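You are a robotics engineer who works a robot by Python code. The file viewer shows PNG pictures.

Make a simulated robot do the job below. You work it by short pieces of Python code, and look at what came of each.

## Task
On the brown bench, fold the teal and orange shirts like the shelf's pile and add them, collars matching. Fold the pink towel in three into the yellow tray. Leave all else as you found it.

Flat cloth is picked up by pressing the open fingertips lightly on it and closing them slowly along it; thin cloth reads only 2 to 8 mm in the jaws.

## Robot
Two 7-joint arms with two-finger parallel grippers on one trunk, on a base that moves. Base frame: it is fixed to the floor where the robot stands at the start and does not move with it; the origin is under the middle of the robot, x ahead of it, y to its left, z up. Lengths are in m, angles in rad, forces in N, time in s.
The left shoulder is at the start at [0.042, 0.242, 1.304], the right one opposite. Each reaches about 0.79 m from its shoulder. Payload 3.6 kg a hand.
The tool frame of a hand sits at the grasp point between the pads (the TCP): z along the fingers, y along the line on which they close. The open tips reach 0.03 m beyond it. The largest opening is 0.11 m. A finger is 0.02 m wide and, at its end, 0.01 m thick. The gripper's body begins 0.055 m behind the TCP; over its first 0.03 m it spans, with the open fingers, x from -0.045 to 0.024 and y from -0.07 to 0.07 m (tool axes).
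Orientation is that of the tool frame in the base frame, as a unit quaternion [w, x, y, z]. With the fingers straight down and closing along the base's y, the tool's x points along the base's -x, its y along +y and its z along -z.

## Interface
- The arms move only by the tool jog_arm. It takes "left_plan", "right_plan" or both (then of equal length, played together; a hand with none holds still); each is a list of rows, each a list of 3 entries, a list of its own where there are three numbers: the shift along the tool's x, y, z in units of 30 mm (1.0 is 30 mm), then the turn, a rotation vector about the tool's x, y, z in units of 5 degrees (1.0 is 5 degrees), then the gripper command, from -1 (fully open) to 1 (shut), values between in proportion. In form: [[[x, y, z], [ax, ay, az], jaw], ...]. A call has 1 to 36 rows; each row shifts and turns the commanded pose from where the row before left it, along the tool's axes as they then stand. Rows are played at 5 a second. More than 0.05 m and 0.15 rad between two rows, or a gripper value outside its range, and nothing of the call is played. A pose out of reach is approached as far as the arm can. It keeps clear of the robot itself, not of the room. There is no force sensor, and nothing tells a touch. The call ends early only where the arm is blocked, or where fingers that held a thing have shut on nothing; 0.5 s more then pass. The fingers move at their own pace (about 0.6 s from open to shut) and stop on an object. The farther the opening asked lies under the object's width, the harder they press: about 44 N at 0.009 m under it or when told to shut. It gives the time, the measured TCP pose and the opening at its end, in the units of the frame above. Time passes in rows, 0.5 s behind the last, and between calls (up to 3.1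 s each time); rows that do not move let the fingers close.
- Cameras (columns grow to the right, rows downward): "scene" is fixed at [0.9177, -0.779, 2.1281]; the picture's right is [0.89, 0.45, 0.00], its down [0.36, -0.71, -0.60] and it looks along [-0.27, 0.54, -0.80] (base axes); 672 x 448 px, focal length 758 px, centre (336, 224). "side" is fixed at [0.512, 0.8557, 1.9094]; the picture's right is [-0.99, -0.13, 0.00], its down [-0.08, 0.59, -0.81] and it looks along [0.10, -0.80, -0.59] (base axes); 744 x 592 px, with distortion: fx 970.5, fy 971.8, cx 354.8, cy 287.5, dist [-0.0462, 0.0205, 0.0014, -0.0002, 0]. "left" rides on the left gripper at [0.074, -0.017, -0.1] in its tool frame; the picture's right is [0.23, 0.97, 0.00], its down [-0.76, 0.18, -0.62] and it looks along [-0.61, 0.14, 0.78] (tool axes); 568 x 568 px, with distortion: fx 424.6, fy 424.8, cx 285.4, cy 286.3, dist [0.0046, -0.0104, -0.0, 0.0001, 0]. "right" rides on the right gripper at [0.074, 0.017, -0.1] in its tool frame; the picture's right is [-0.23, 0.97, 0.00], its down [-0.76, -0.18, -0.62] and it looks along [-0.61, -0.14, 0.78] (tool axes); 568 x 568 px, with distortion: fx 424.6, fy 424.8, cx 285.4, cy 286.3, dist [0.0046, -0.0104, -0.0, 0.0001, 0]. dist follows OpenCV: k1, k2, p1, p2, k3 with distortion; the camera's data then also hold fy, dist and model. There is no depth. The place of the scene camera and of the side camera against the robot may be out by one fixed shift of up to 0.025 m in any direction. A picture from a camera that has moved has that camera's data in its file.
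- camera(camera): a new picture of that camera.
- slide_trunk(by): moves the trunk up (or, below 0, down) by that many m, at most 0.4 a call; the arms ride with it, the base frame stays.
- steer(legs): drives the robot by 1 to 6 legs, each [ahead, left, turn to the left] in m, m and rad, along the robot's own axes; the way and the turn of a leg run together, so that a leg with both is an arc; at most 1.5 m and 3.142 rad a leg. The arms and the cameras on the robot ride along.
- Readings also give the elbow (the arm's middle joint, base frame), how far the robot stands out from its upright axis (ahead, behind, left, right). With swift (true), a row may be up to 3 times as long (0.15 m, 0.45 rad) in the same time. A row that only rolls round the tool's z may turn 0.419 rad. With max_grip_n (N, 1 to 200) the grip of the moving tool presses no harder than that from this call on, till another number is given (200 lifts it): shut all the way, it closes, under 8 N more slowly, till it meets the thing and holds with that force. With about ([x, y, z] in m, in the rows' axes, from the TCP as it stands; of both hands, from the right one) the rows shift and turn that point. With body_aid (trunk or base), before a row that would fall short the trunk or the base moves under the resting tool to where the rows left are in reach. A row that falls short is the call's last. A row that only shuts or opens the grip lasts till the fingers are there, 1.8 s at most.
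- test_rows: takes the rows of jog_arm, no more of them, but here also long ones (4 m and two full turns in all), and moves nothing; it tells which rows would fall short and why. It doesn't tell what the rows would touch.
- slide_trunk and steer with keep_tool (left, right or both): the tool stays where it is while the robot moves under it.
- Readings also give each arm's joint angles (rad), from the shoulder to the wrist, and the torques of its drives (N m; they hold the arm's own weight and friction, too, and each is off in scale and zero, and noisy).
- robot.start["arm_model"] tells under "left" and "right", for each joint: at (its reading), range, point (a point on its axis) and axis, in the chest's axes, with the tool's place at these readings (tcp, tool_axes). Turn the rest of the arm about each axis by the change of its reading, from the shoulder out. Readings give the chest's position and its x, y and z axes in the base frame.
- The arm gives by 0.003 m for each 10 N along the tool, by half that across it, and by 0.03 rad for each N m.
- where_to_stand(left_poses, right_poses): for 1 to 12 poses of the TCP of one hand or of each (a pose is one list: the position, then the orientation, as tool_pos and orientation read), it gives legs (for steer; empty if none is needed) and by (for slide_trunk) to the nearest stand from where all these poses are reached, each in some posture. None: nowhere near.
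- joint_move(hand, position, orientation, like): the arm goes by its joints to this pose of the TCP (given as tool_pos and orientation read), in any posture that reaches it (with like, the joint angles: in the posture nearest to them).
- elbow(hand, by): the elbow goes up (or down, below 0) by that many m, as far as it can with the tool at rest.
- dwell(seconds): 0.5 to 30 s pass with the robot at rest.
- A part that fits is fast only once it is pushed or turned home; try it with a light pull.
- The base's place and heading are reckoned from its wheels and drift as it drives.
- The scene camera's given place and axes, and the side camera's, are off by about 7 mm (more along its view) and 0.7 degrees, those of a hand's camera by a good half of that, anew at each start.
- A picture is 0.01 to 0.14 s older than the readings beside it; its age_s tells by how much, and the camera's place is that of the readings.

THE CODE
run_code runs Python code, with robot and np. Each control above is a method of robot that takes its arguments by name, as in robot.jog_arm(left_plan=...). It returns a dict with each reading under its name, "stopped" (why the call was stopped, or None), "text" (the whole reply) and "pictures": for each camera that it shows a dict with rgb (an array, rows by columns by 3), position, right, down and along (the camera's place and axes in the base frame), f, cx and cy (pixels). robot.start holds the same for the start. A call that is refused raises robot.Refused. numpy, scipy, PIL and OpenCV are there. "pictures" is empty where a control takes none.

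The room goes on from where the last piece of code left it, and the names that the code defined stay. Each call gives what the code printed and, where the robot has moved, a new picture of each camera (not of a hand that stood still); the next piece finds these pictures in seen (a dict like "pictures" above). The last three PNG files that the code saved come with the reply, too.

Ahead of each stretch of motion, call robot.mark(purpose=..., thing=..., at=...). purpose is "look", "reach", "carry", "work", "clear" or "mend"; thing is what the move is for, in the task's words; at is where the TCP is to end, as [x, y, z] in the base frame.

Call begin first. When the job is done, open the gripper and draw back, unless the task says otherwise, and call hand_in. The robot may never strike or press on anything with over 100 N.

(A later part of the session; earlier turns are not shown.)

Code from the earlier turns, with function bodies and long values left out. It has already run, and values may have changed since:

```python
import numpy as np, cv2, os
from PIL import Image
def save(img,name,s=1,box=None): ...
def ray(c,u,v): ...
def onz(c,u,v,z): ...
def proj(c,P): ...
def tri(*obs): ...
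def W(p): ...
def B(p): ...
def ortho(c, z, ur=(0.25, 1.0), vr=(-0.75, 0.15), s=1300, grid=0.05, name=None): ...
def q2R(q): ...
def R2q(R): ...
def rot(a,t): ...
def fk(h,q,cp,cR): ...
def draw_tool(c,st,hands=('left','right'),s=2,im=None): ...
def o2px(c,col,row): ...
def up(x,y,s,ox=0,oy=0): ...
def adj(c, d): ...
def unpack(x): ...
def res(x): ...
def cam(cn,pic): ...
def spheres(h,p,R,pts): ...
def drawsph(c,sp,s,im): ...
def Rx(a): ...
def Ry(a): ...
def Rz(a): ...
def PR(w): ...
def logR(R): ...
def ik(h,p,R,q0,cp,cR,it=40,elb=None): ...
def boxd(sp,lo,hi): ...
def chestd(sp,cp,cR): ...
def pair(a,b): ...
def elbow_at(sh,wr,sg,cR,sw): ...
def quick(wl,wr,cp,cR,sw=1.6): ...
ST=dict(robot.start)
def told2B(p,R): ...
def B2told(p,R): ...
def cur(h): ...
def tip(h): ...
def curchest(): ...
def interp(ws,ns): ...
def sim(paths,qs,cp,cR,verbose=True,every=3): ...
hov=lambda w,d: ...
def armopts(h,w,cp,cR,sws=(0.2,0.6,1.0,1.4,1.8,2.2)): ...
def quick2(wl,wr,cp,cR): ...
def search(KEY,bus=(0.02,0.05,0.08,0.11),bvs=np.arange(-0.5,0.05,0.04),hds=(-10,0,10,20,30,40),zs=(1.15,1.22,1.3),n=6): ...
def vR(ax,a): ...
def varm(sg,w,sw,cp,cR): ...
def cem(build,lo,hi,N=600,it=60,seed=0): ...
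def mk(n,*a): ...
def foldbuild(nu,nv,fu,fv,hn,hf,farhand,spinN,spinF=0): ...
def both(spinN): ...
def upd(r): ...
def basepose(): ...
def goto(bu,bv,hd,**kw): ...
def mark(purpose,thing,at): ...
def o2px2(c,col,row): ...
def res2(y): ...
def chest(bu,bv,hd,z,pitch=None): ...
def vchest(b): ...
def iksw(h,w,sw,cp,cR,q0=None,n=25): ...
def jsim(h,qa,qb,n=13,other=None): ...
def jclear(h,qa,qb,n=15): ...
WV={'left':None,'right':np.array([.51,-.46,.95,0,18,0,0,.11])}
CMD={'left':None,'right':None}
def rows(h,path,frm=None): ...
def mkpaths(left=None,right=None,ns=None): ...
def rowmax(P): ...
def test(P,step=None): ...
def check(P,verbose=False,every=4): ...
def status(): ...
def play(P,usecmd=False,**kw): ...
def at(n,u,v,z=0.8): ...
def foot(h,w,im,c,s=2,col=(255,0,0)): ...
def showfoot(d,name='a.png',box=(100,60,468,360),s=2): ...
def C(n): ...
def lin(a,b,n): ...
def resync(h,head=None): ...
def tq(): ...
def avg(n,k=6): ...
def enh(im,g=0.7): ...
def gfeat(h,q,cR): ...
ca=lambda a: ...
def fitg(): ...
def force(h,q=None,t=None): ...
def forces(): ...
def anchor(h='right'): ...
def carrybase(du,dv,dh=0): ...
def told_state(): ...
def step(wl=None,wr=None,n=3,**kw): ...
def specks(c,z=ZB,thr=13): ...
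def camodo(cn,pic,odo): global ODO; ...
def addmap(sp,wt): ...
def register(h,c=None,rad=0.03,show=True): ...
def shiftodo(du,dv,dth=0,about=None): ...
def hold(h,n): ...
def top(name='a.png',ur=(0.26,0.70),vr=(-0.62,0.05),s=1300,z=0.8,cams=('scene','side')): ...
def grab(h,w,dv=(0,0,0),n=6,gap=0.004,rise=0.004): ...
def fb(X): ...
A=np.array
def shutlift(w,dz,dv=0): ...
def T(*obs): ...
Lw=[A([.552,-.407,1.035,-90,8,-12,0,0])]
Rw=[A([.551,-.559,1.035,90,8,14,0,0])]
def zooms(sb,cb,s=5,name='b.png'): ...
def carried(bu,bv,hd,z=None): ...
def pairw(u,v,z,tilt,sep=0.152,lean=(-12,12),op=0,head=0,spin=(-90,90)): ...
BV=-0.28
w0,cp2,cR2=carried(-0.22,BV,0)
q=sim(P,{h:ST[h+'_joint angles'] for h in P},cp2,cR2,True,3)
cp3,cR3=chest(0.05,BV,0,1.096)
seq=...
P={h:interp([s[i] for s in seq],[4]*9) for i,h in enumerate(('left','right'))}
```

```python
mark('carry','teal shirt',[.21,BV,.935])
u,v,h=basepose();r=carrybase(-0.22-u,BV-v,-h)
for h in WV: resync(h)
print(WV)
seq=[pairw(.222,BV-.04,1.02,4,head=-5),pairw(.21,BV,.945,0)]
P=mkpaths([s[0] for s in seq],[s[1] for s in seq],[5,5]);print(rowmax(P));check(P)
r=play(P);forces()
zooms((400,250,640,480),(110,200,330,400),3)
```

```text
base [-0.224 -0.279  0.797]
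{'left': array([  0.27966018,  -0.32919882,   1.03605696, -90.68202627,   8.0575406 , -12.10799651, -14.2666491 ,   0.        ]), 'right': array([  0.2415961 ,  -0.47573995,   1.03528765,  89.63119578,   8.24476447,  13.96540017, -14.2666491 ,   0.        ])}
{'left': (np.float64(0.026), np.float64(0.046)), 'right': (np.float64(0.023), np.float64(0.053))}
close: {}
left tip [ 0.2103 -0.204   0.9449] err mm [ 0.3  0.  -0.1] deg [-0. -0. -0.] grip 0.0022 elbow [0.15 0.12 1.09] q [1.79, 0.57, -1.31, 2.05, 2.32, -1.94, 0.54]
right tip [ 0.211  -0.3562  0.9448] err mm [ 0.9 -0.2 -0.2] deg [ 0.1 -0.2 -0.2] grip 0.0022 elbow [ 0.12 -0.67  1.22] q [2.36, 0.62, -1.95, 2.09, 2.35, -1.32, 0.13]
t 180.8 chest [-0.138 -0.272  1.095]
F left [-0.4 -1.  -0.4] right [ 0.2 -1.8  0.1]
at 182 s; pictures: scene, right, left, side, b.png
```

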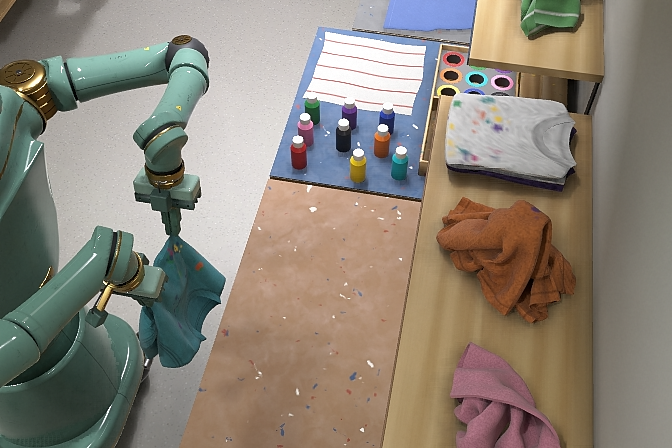

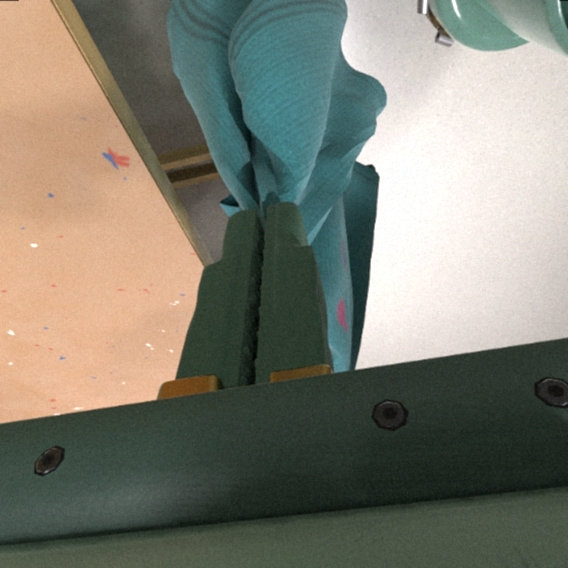

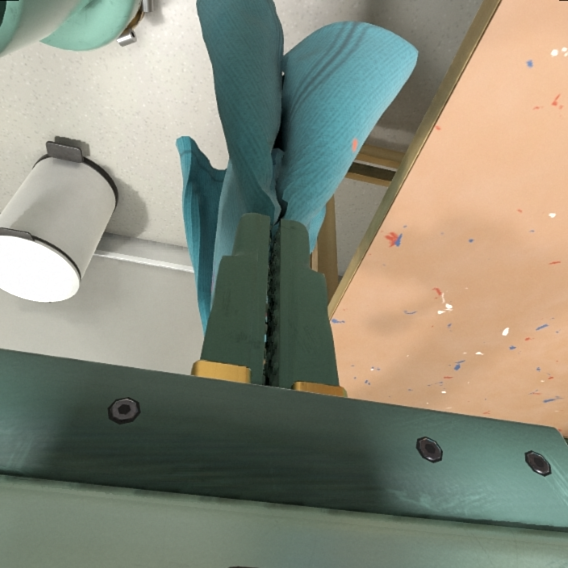

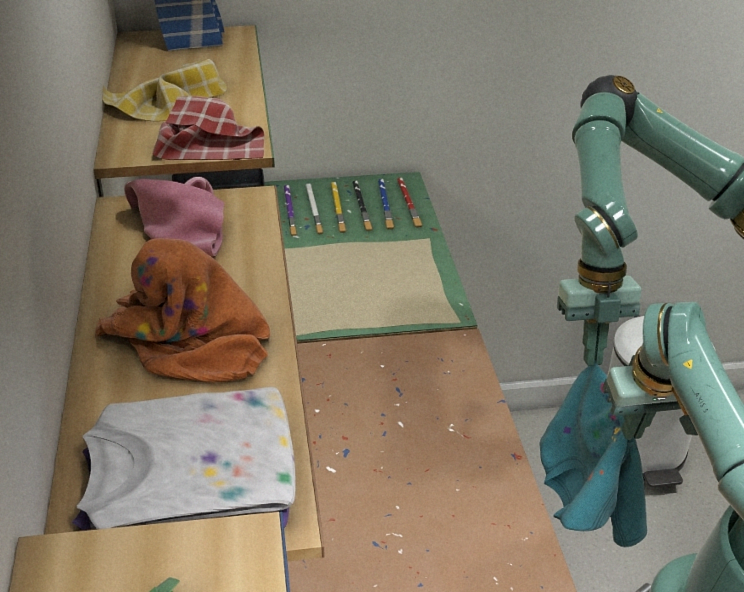

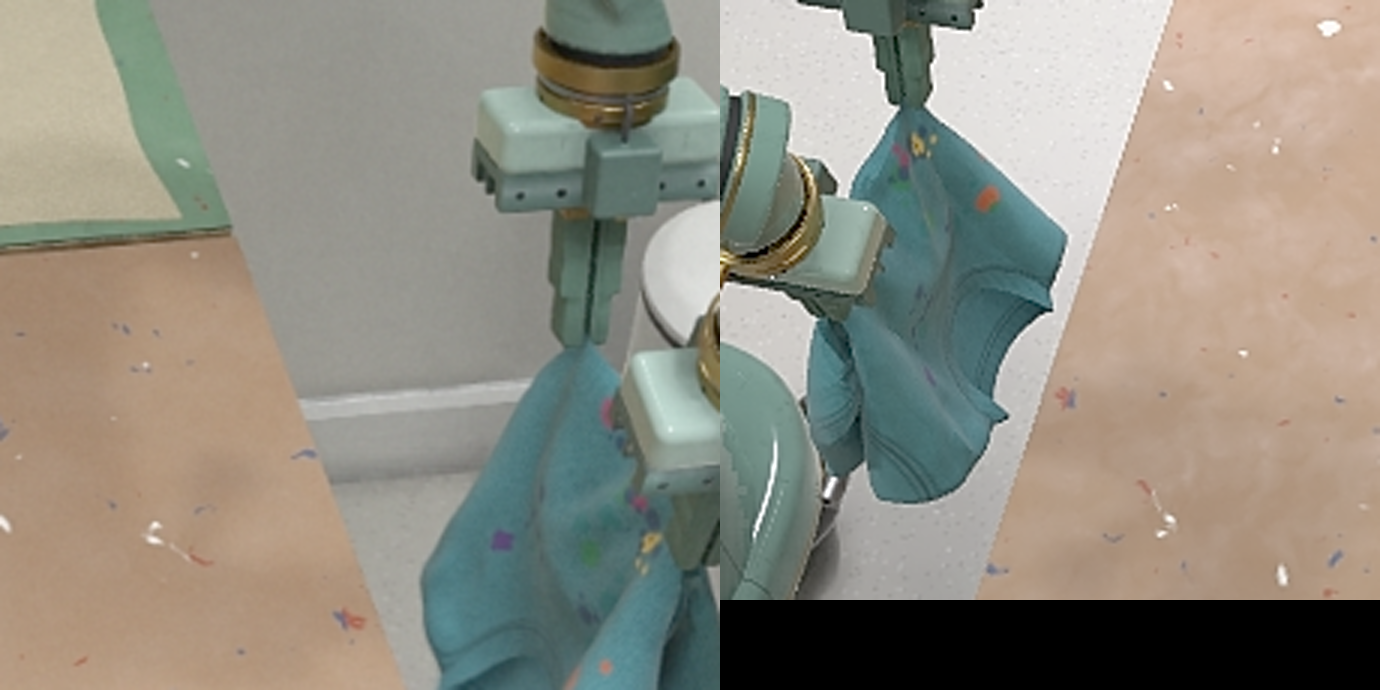

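```python
CLEAN={n:avg(n,6) for n in('scene','side')}
wl,wr=pairw(.225,BV,.922,0)
P=mkpaths([wl],[wr],[3]);r=play(P,usecmd=True)
mark('work','teal shirt',[.48,BV,.922])
u,v,h=basepose();r=carrybase(0.035-u,BV-v,-h)
for h in WV: resync(h)
status();forces()
```

```text
left tip [ 0.2253 -0.2045  0.9217] err mm [ 0.4 -0.5 -0.3] deg [-0.   0.1 -0.1] grip 0.0022 elbow [0.16 0.12 1.07] q [1.73, 0.56, -1.32, 2.0, 2.25, -1.93, 0.48]
right tip [ 0.2259 -0.3562  0.9215] err mm [ 0.9 -0.3 -0.5] deg [ 0.3 -0.1 -0. ] grip 0.0022 elbow [ 0.13 -0.67  1.2 ] q [2.29, 0.61, -1.96, 2.05, 2.29, -1.3, 0.1]
t 182.7 chest [-0.138 -0.272  1.095]
base [ 0.03  -0.271 -0.693]
left tip [ 0.4847 -0.2136  0.9215] err mm [-0. -0.  0.] deg [0. 0. 0.] grip 0.0022 elbow [0.42 0.11 1.07] q [1.73, 0.56, -1.32, 2.01, 2.25, -1.93, 0.48]
right tip [ 0.4826 -0.3655  0.9211] err mm [-0.  0.  0.] deg [0. 0. 0.] grip 0.0022 elbow [ 0.38 -0.68  1.2 ] q [2.29, 0.61, -1.96, 2.05, 2.29, -1.3, 0.1]
t 186.8 chest [ 0.12  -0.275  1.094]
F left [-0.9 -0.1 -0.2] right [ 0.6 -1.  -0.9]
at 187 s; pictures: scene, right, left, side
```

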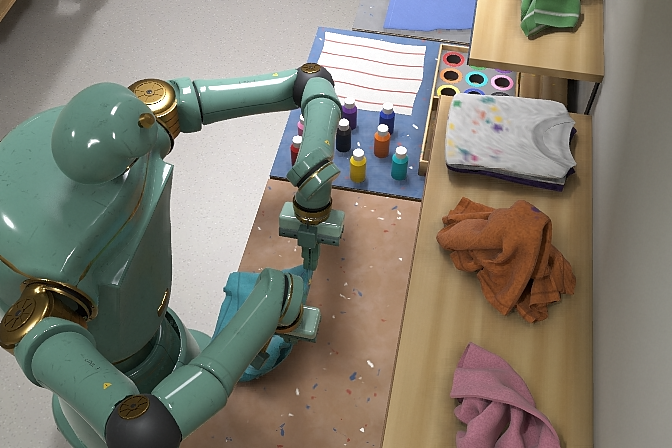

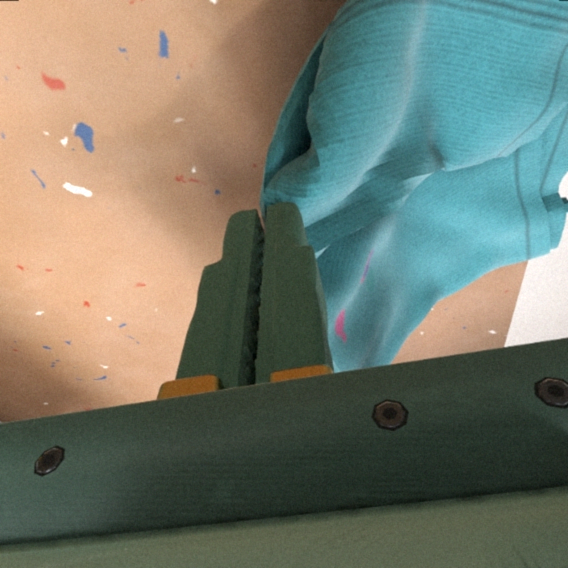

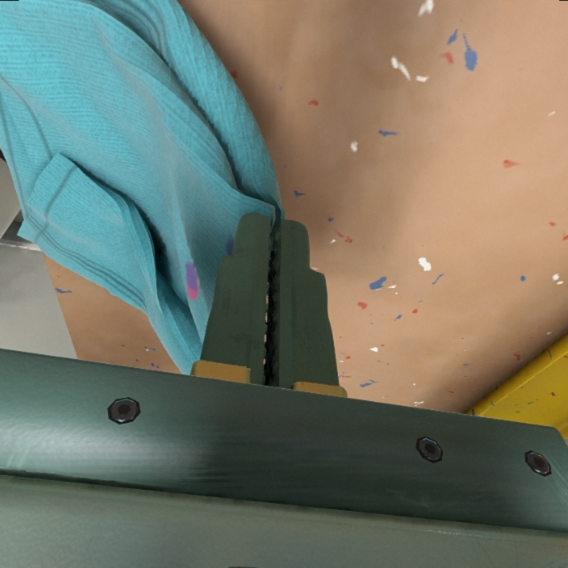

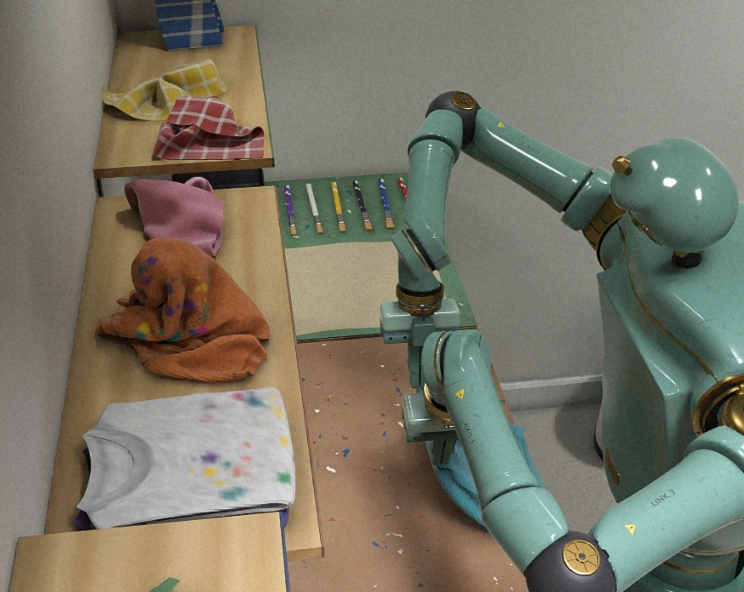

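```python
a=register('left');b=register('right')
seq=[pairw(.54,BV-.005,.868,-6),pairw(.585,BV-.005,.818,-12)]
P=mkpaths([s[0] for s in seq],[s[1] for s in seq],[5,5]);print(rowmax(P));check(P)
mark('work','teal shirt',seq[-1][0][:3])
r=play(P);forces()
top('a.png',(0.28,0.70),(-0.50,-0.08),1500,0.805)
```

```text
left n 23 / 31 true-told at tip (u,v,rot,z) [ 1.5 -3.4 -1.9  0.5] sd [0.4 0.5 2.  0.5] rms 1.15
right n 11 / 32 true-told at tip (u,v,rot,z) [ 3.3 -7.9 -0.5 -0.7] sd [0.5 0.7 2.7 0.6] rms 0.85
{'left': (np.float64(0.021), np.float64(0.028)), 'right': (np.float64(0.021), np.float64(0.03))}
close: {('left', 'shelf'): (0.037, 7), ('right', 'shelf'): (0.037, 7)}
left tip [ 0.5836 -0.2087  0.8183] err mm [-1.4  0.4  0.3] deg [-0.1  0.1  0.2] grip 0.0022 elbow [0.43 0.05 1.01] q [1.53, 0.36, -1.31, 1.32, 2.22, -1.97, -0.0]
right tip [ 0.5843 -0.3609  0.8183] err mm [-0.8  0.1  0.3] deg [ 0.  -0.2 -0. ] grip 0.0022 elbow [ 0.44 -0.61  1.11] q [1.91, 0.37, -1.93, 1.33, 2.48, -1.49, -0.34]
t 189.5 chest [ 0.12  -0.275  1.094]
F left [-2.   0.1  1. ] right [ 0.6 -0.8 -0.5]
at 190 s; pictures: scene, right, left, side, a.png
```

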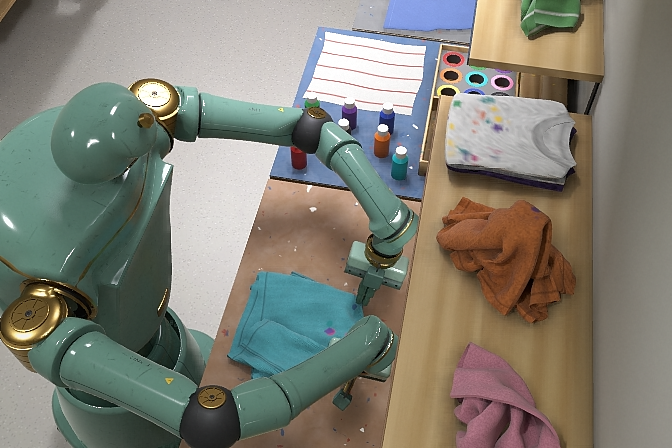

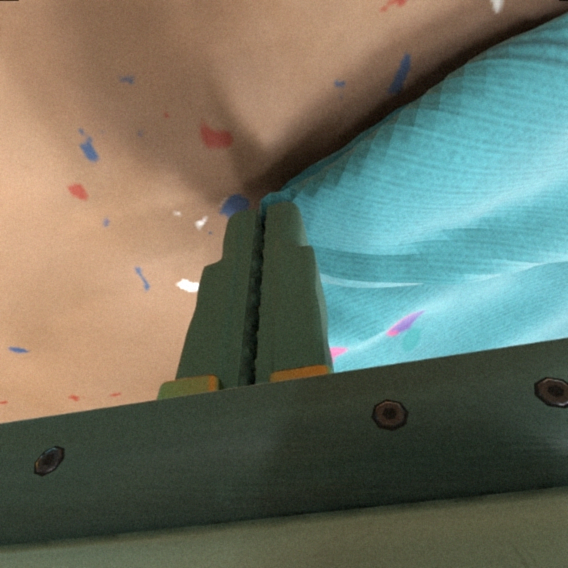

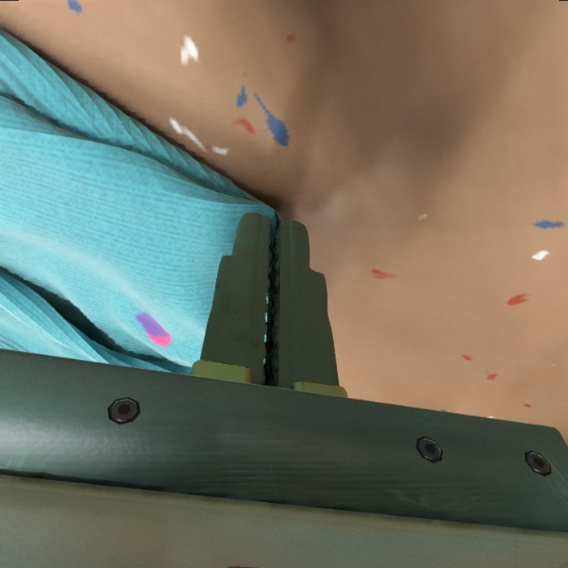

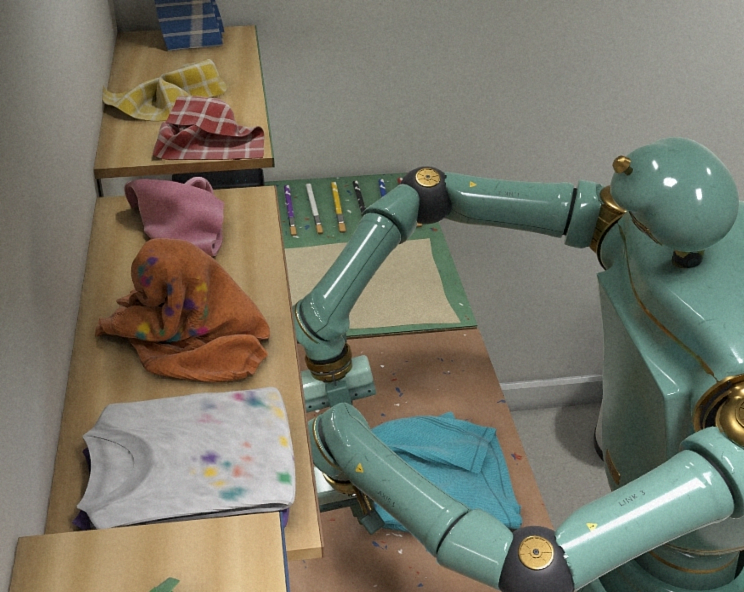

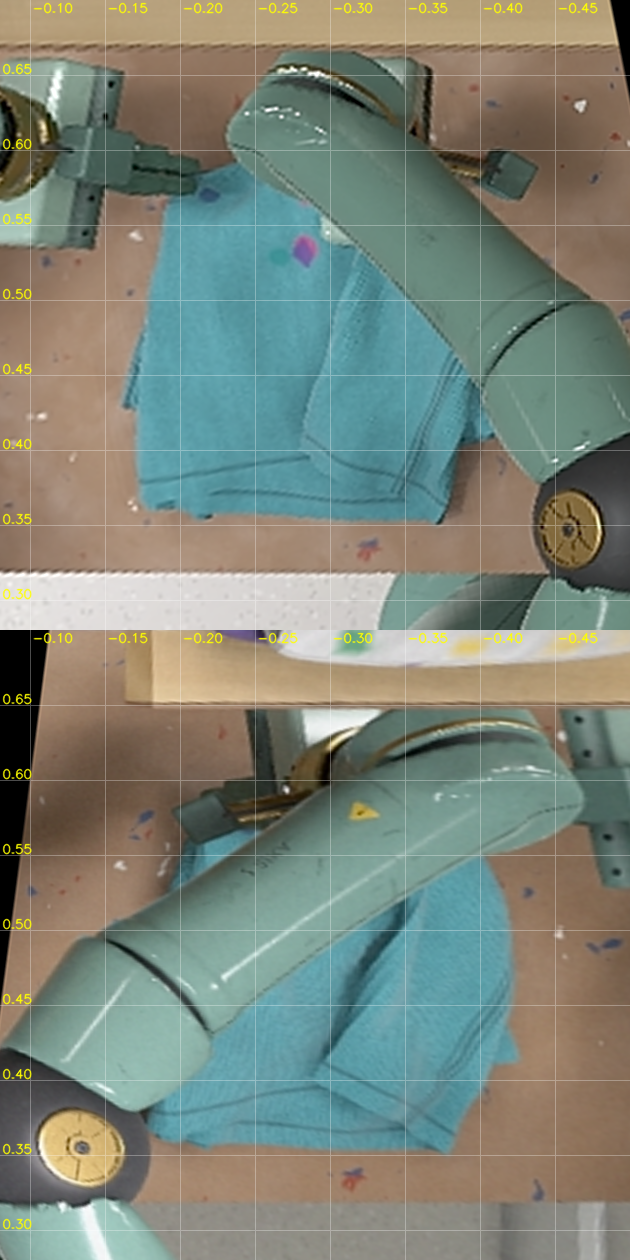

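```python
shiftodo(0.002,-0.0055)
for h in WV: CMD[h]=B2told(*PR(WV[h]))
l0,r0=WV['left'].copy(),WV['right'].copy()
def mod(w,**k):
    w=np.array(w,float)
    for n,x in k.items():
        if n[0]=='d': w['u v z spin tilt lean head op'.split().index(n[1:])]+=x
        else: w['u v z spin tilt lean head op'.split().index(n)]=x
    return w
Lw=[mod(l0,dz=.002,op=.028),mod(l0,du=-.01,dz=.045,tilt=-8,op=.032),A([.47,-.195,.885,-90,0,-8,0,.038]),A([.365,-.182,.86,-90,5,-5,0,.04])]
Rw=[mod(r0,dz=.002,op=.028),mod(r0,du=-.01,dz=.045,tilt=-8,op=.032),A([.47,-.366,.885,90,0,8,0,.038]),A([.362,-.366,.86,90,5,5,0,.04])]
P=mkpaths(Lw,Rw,[3,3,4,5]);print(rowmax(P));check(P,True,7)
mark('mend','teal shirt',Lw[-1][:3])
r=play(P,usecmd=True);forces()
top('a.png',(0.28,0.70),(-0.50,-0.08),1500,0.805)
```

```text
{'left': (np.float64(0.036), np.float64(0.044)), 'right': (np.float64(0.035), np.float64(0.044))}
0  l q[ 1.5  0.4 -1.3  1.3  2.2 -2.  -0. ] e0.000 el[0.44 0.04 1.01] d0.51 r q[ 1.9  0.4 -1.9  1.3  2.5 -1.5 -0.3] e0.000 el[ 0.44 -0.61  1.11] d0.51
7  l q[ 1.6  0.5 -1.3  1.8  2.2 -1.9  0.3] e0.000 el[0.42 0.09 1.05] d0.42 r q[ 2.1  0.5 -2.   1.8  2.3 -1.4 -0.1] e0.000 el[ 0.41 -0.65  1.17] d0.43
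14  l q[ 1.7  0.6 -1.5  2.5  2.  -1.9  1. ] e0.006 el[0.41 0.12 1.06] d0.24 r q[ 2.3  0.4 -2.1  2.5  1.8 -1.2  0.7] e0.000 el[ 0.4  -0.63  1.22] d0.25
close: {('left', 'shelf'): (0.021, 4), ('right', 'shelf'): (0.021, 4), ('left', 'chest'): (0.038, 14), ('right', 'chest'): (0.029, 14), ('left', 'err'): (0.006, 14)}
left tip [ 0.3693 -0.182   0.8617] err mm [ 4.4 -0.1  1.7] deg [ 0.1  0.3 -0.1] grip 0.0382 elbow [0.41 0.12 1.06] q [1.71, 0.63, -1.52, 2.51, 2.03, -1.92, 0.93]
right tip [ 0.3605 -0.3664  0.8604] err mm [-1.5 -0.5  0.4] deg [ 0.1 -0.1 -0.1] grip 0.0403 elbow [ 0.4  -0.63  1.23] q [2.34, 0.41, -2.09, 2.5, 1.83, -1.14, 0.75]
t 193.4 chest [ 0.121 -0.281  1.095]
F left [-0.9  1.   0.6] right [ 0.7 -1.   1.3]
at 193 s; pictures: scene, right, left, side, a.png
```

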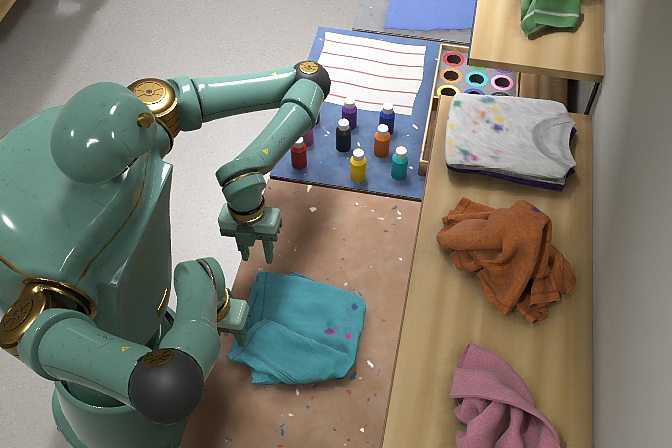

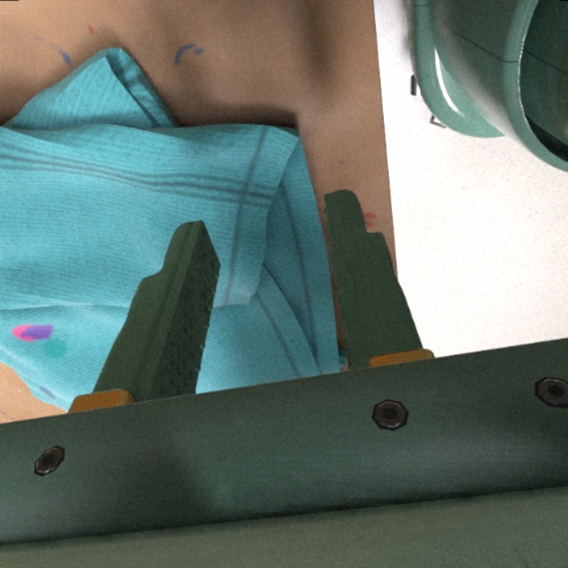

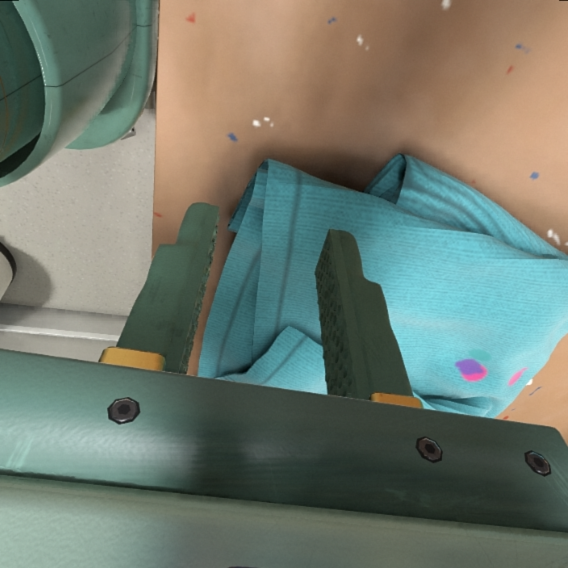

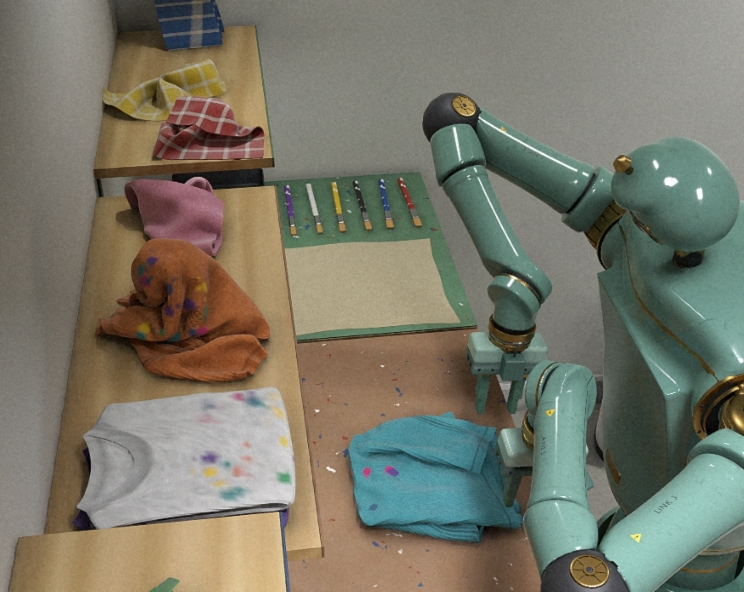

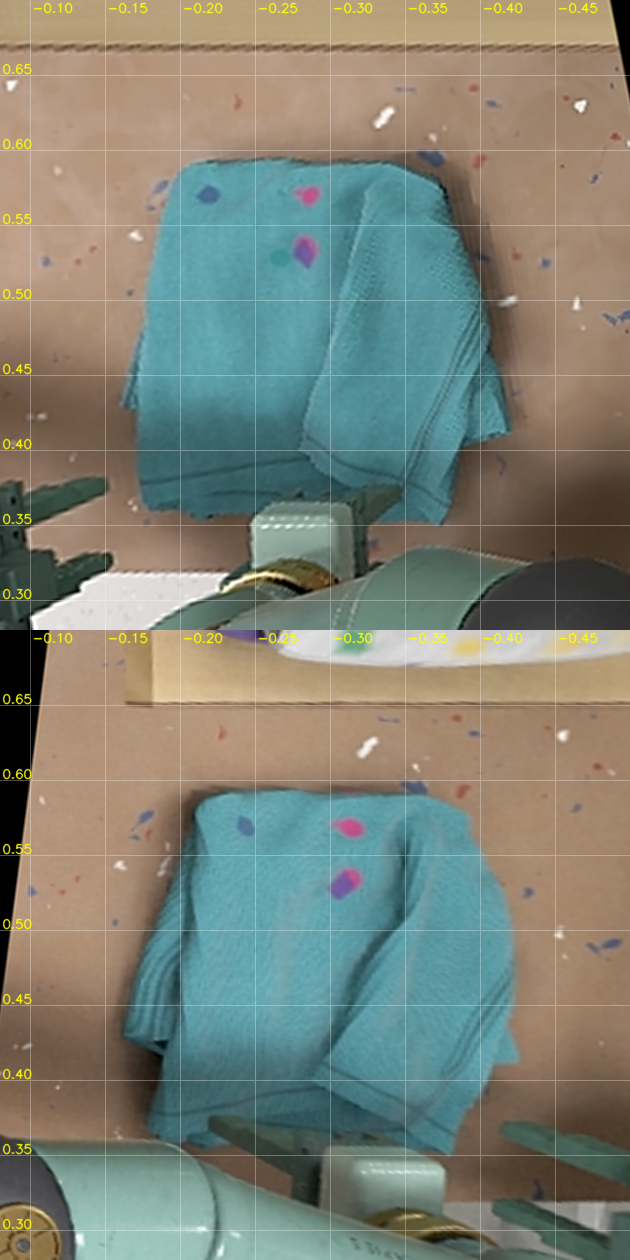

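```python
register('left');register('right')
ims=[ortho(C('left'),0.803,(0.30,0.47),(-0.27,-0.12),3600,grid=0.02),ortho(C('right'),0.803,(0.30,0.47),(-0.44,-0.29),3600,grid=0.02)]
Image.fromarray(np.hstack(ims)).save('a.png')
gl=A([.368,-.190,.8015,-90,4,-4,0,.04]);gr=A([.364,-.362,.8025,90,4,4,0,.04])
showfoot({'left':gl,'right':gr},'b.png',box=(120,60,440,340))
P=mkpaths([gl],[gr],[4]);check(P,True,3)
```

```text
left n 4 / 6 true-told at tip (u,v,rot,z) [-2.4  2.6  4.3  1.6] sd [1.2 1.  8.3 1.8] rms 1.46
right too few specks 0
0  l q[ 1.7  0.6 -1.5  2.5  2.  -1.9  0.9] e0.001 el[0.41 0.12 1.05] d0.24 r q[ 2.3  0.4 -2.1  2.5  1.8 -1.1  0.8] e0.000 el[ 0.41 -0.62  1.22] d0.25
3  l q[ 1.5  0.6 -1.6  2.4  1.8 -1.9  0.9] e0.000 el[0.41 0.11 1.01] d0.26 r q[ 2.2  0.3 -2.2  2.4  1.6 -1.1  0.8] e0.000 el[ 0.43 -0.61  1.18] d0.27
close: {('left', 'chest'): (0.037, 0), ('right', 'chest'): (0.031, 0), 'pair': (0.07, 3)}
at 193 s; pictures: a.png, b.png
```

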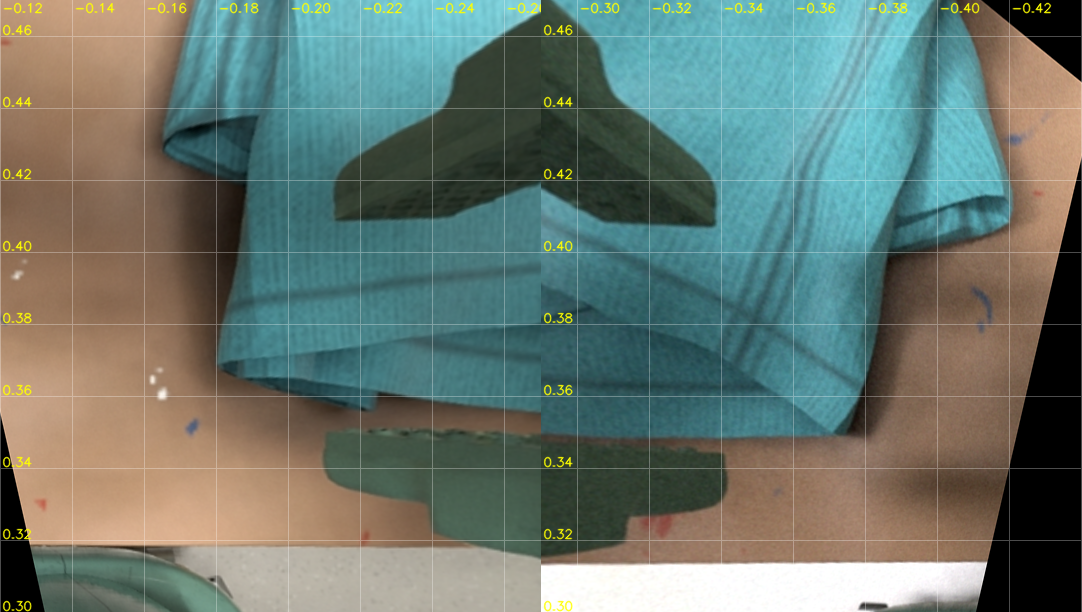

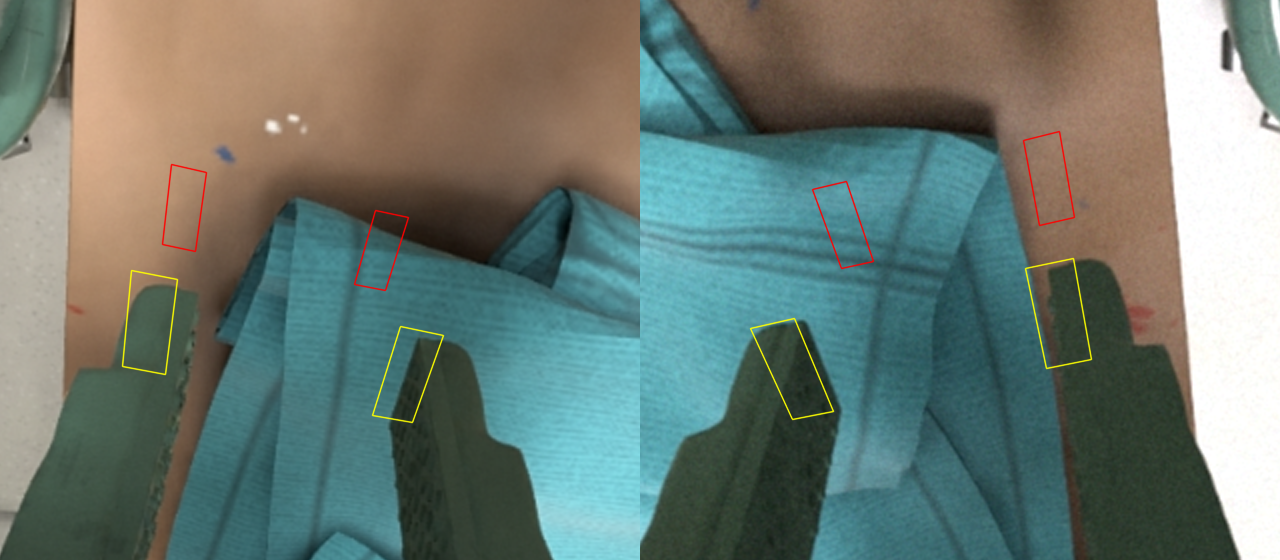

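```python
gl=A([.377,-.197,.8022,-90,3.5,-3,0,.04]);gr=A([.359,-.362,.8028,90,2.5,3,0,.034])
P=mkpaths([gl],[gr],[5])
mark('mend','teal shirt',gl[:3])
r=play(P);forces()
```

```text
left tip [ 0.377  -0.1979  0.8028] err mm [-0.1 -0.7  0.6] deg [-0.3 -0.1  0.1] grip 0.0382 elbow [0.41 0.1  1.01] q [1.55, 0.56, -1.6, 2.4, 1.84, -1.93, 0.9]
right tip [ 0.3592 -0.3624  0.8025] err mm [ 0.1 -0.3 -0.3] deg [-0.2 -0.2  0. ] grip 0.0342 elbow [ 0.43 -0.6   1.18] q [2.18, 0.32, -2.18, 2.42, 1.67, -1.14, 0.81]
t 195.0 chest [ 0.121 -0.281  1.094]
F left [-1.1  1.5  3.3] right [ 0.9 -0.3 -0.5]
at 195 s; pictures: scene, right, left, side
```

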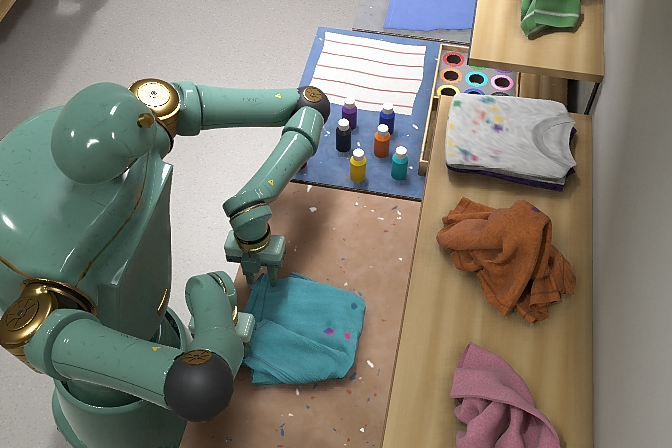

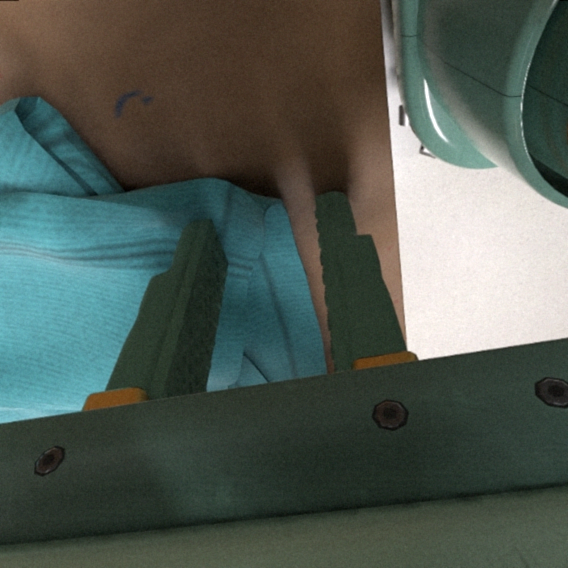

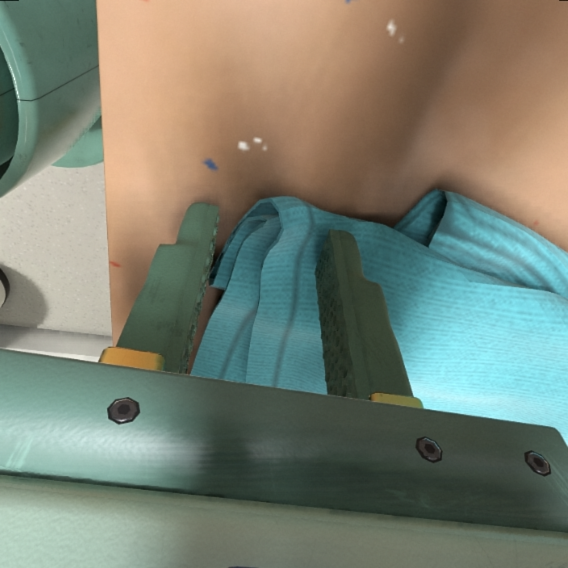

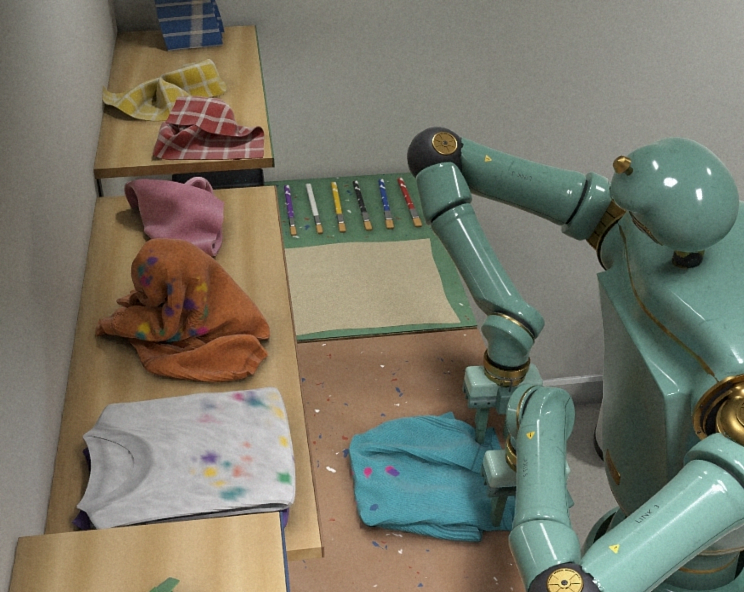

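```python
gl=mod(gl,tilt=6,z=.8015);gr=mod(gr,z=.8013,tilt=3)
Pl=np.vstack([[gl],grab('left',gl,(.0155,0,-.0002),6,.008,.003)]);Pr=np.vstack([[gr],grab('right',gr,(.0135,0,-.0003),6,.006,.003)])
Pl=np.vstack([Pl,[mod(Pl[-1],dz=.001)],interp([Pl[-1],mod(Pl[-1],dz=.03,dv=.004,tilt=2)],[3])])
Pr=np.vstack([Pr,[mod(Pr[-1],dz=.001)],interp([Pr[-1],mod(Pr[-1],dz=.03,dv=-.004,tilt=2)],[3])])
P={'left':Pl,'right':Pr};check(P)
mark('mend','teal shirt',Pl[-1][:3])
r=play(P,usecmd=True);forces()
```

```text
close: {('left', 'chest'): (0.048, 0), ('right', 'chest'): (0.042, 0), 'pair': (0.059, 8)}
left tip [ 0.3936 -0.1939  0.8344] err mm [ 1.  -1.   0.1] deg [ 0.1 -0.1  0.2] grip 0.0036 elbow [0.42 0.1  1.04] q [1.65, 0.58, -1.55, 2.36, 2.0, -1.92, 0.83]
right tip [ 0.3726 -0.3656  0.8336] err mm [ 0.2  0.5 -0.3] deg [-0.2  0.3  0. ] grip 0.0029 elbow [ 0.41 -0.62  1.21] q [2.27, 0.38, -2.14, 2.4, 1.85, -1.14, 0.66]
t 198.9 chest [ 0.121 -0.281  1.094]
F left [-1.4  1.2  4.5] right [ 0.5 -0.7  0.1]
at 199 s; pictures: scene, right, left, side
```

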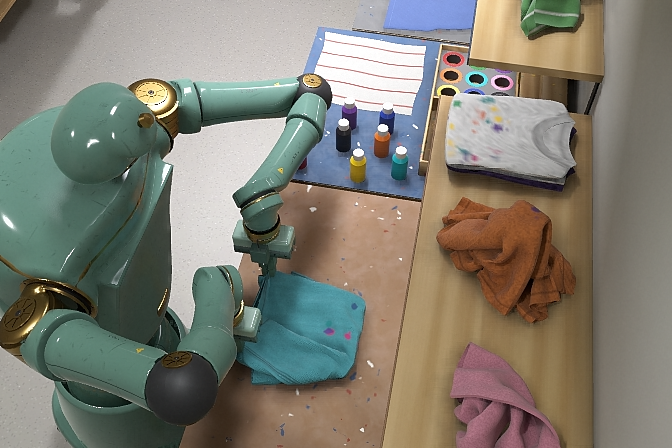

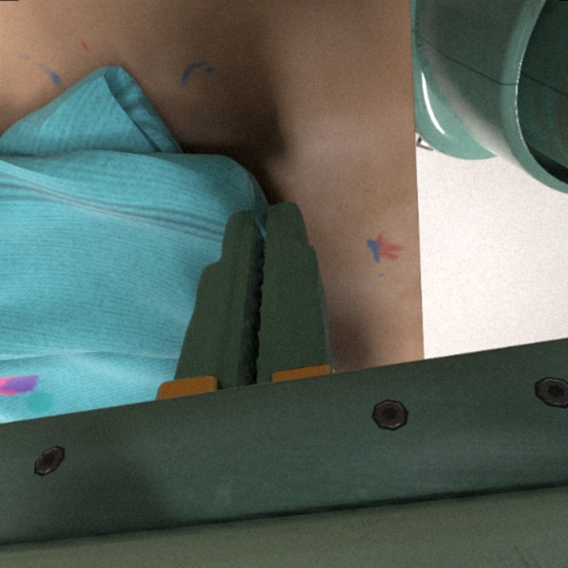

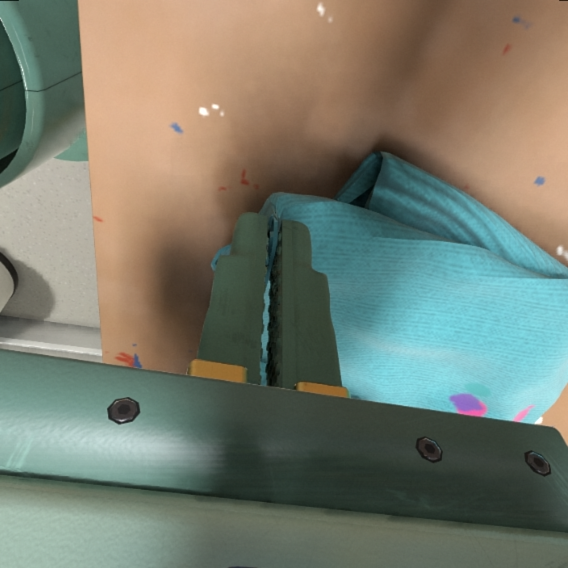

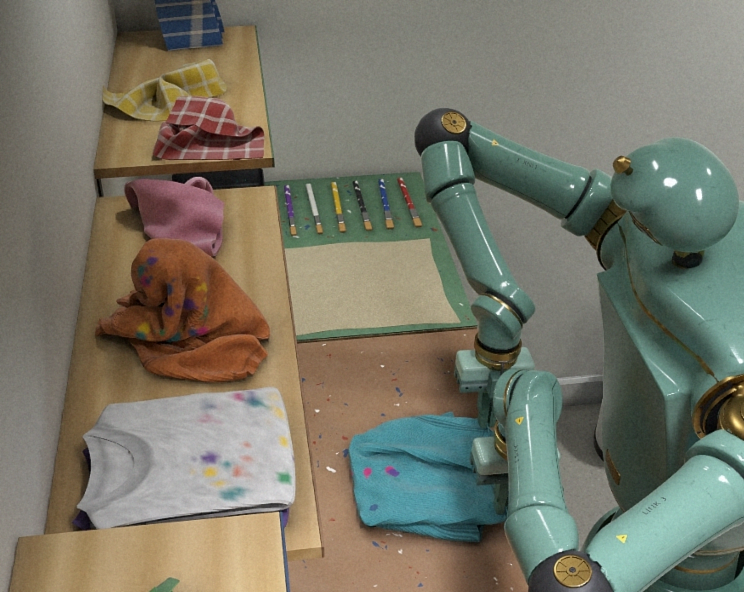

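```python
wl=A([.338,-.191,.828,-90,-17,-4,0,0]);wr=A([.322,-.376,.828,90,-18,4,0,0])
P=mkpaths([wl],[wr],[5]);print(rowmax(P));check(P,True,2)
mark('mend','teal shirt',wl[:3])
r=play(P,usecmd=True);forces()
top('a.png',(0.28,0.70),(-0.50,-0.08),1500,0.805)
```

```text
{'left': (np.float64(0.013), np.float64(0.098)), 'right': (np.float64(0.012), np.float64(0.103))}
0  l q[ 1.6  0.6 -1.5  2.4  2.  -1.9  0.8] e0.000 el[0.42 0.11 1.04] d0.28 r q[ 2.3  0.4 -2.1  2.4  1.9 -1.1  0.6] e0.000 el[ 0.41 -0.62  1.2 ] d0.27
2  l q[ 1.6  0.6 -1.5  2.3  2.2 -1.9  0.7] e0.000 el[0.41 0.11 1.03] d0.29 r q[ 2.2  0.4 -2.1  2.4  2.1 -1.1  0.4] e0.000 el[ 0.41 -0.64  1.19] d0.28
4  l q[ 1.6  0.6 -1.5  2.3  2.2 -1.8  0.7] e0.000 el[0.41 0.11 1.03] d0.30 r q[ 2.2  0.5 -2.1  2.3  2.2 -1.1  0.3] e0.000 el[ 0.41 -0.64  1.17] d0.29
close: {'pair': (0.069, 0), ('right', 'chest'): (0.047, 4)}
left tip [ 0.3381 -0.1921  0.8282] err mm [ 0.  -1.1  0.2] deg [ 0.1 -0.1  0.1] grip 0.0036 elbow [0.41 0.11 1.02] q [1.56, 0.61, -1.52, 2.3, 2.23, -1.86, 0.71]
right tip [ 0.3219 -0.3753  0.8282] err mm [-0.   0.7  0.1] deg [-0.1  0.1  0.1] grip 0.0029 elbow [ 0.41 -0.64  1.17] q [2.15, 0.47, -2.12, 2.33, 2.2, -1.15, 0.33]
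t 200.4 chest [ 0.121 -0.281  1.096]
F left [-0.1 -0.5  1.3] right [ 0.9 -0.9  0.2]
at 200 s; pictures: scene, right, left, side, a.png
```

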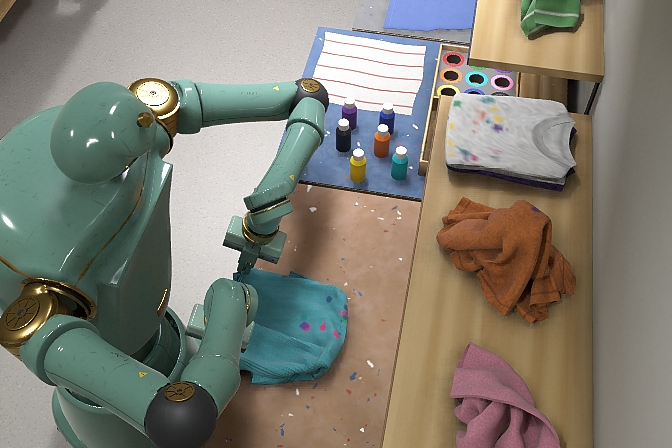

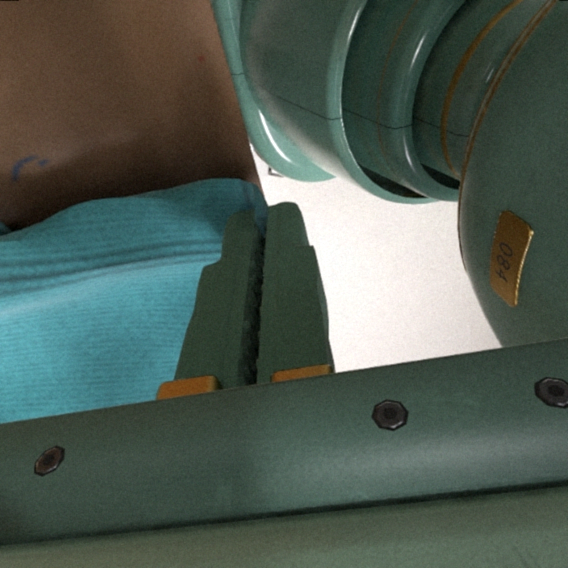

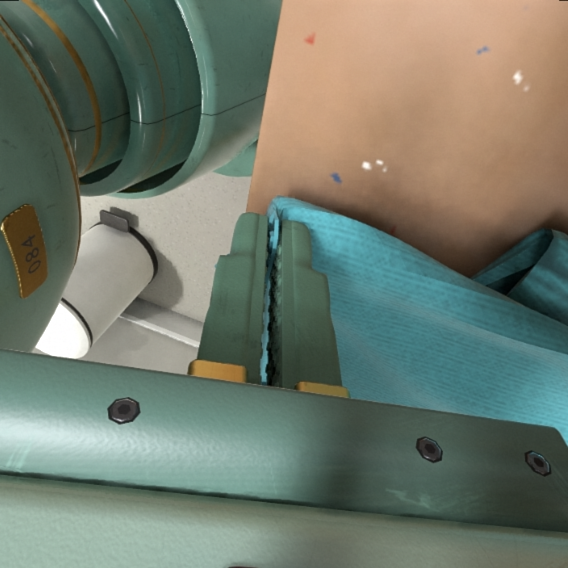

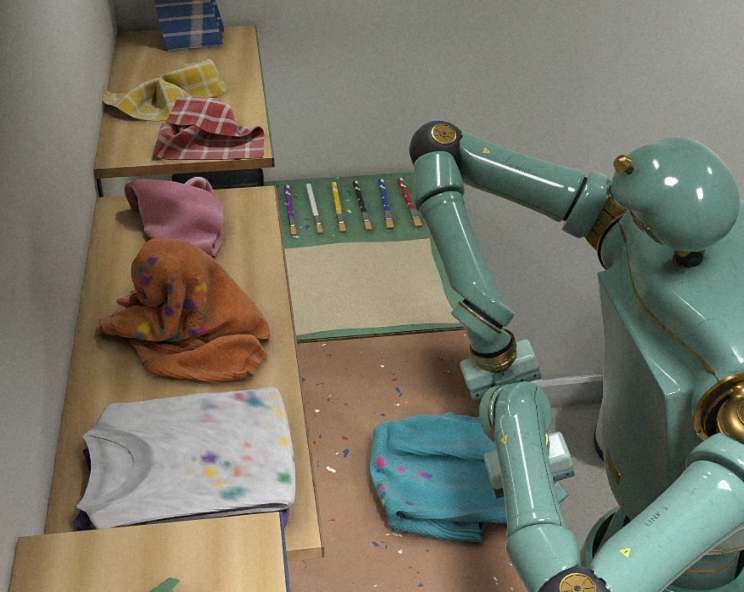

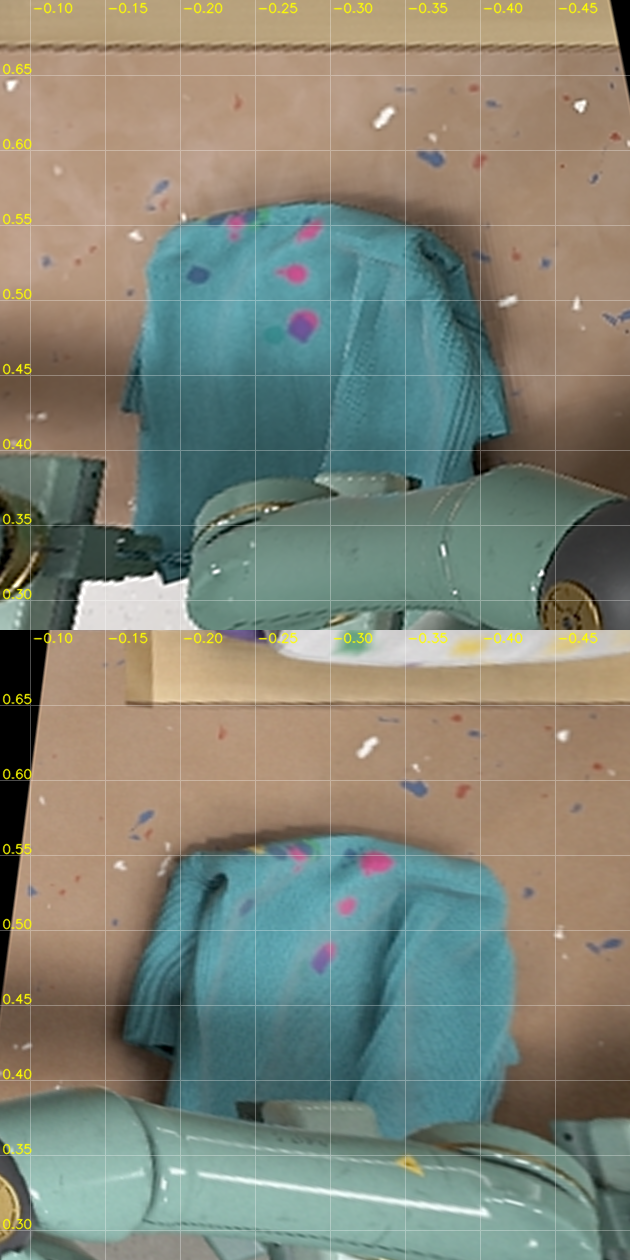

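```python
Lw=[A([.41,-.192,.915,-90,-6,-6,0,0]),A([.51,-.194,1.012,-90,10,-8,0,0])]
Rw=[A([.40,-.386,.915,90,-6,6,0,0]),A([.505,-.398,1.012,90,10,8,0,0])]
P=mkpaths(Lw,Rw,[5,6]);print(rowmax(P));check(P,True,5)
mark('mend','teal shirt',Lw[-1][:3])
r=play(P,usecmd=True);forces()
zooms((300,330,540,560),(190,220,400,420),3)
```

```text
{'left': (np.float64(0.029), np.float64(0.062)), 'right': (np.float64(0.03), np.float64(0.062))}
0  l q[ 1.6  0.6 -1.5  2.3  2.2 -1.9  0.7] e0.000 el[0.41 0.11 1.03] d0.30 r q[ 2.2  0.5 -2.1  2.3  2.2 -1.2  0.3] e0.000 el[ 0.41 -0.65  1.18] d0.29
5  l q[ 1.8  0.6 -1.4  2.2  2.4 -2.   0.7] e0.000 el[0.41 0.12 1.1 ] d0.33 r q[ 2.4  0.6 -2.   2.2  2.4 -1.3  0.2] e0.000 el[ 0.37 -0.68  1.23] d0.32
10  l q[ 2.   0.6 -1.3  2.   2.4 -2.1  0.6] e0.000 el[0.41 0.11 1.14] d0.38 r q[ 2.5  0.6 -2.   2.   2.4 -1.5  0.1] e0.000 el[ 0.35 -0.69  1.26] d0.37
close: {}
left tip [ 0.5108 -0.1941  1.0124] err mm [ 0.9 -0.1  0.4] deg [-0.1  0.3  0.1] grip 0.0036 elbow [0.41 0.11 1.15] q [2.0, 0.59, -1.32, 1.98, 2.4, -2.06, 0.56]
right tip [ 0.5057 -0.3964  1.0121] err mm [0.6 1.7 0.1] deg [-0.2 -0.1  0.3] grip 0.0029 elbow [ 0.35 -0.69  1.25] q [2.51, 0.64, -1.92, 2.02, 2.4, -1.48, 0.13]
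t 203.1 chest [ 0.122 -0.281  1.094]
F left [-2.  -1.6 -0.3] right [ 0.2  1.9 -1. ]
at 204 s; pictures: scene, right, left, side, b.png
```

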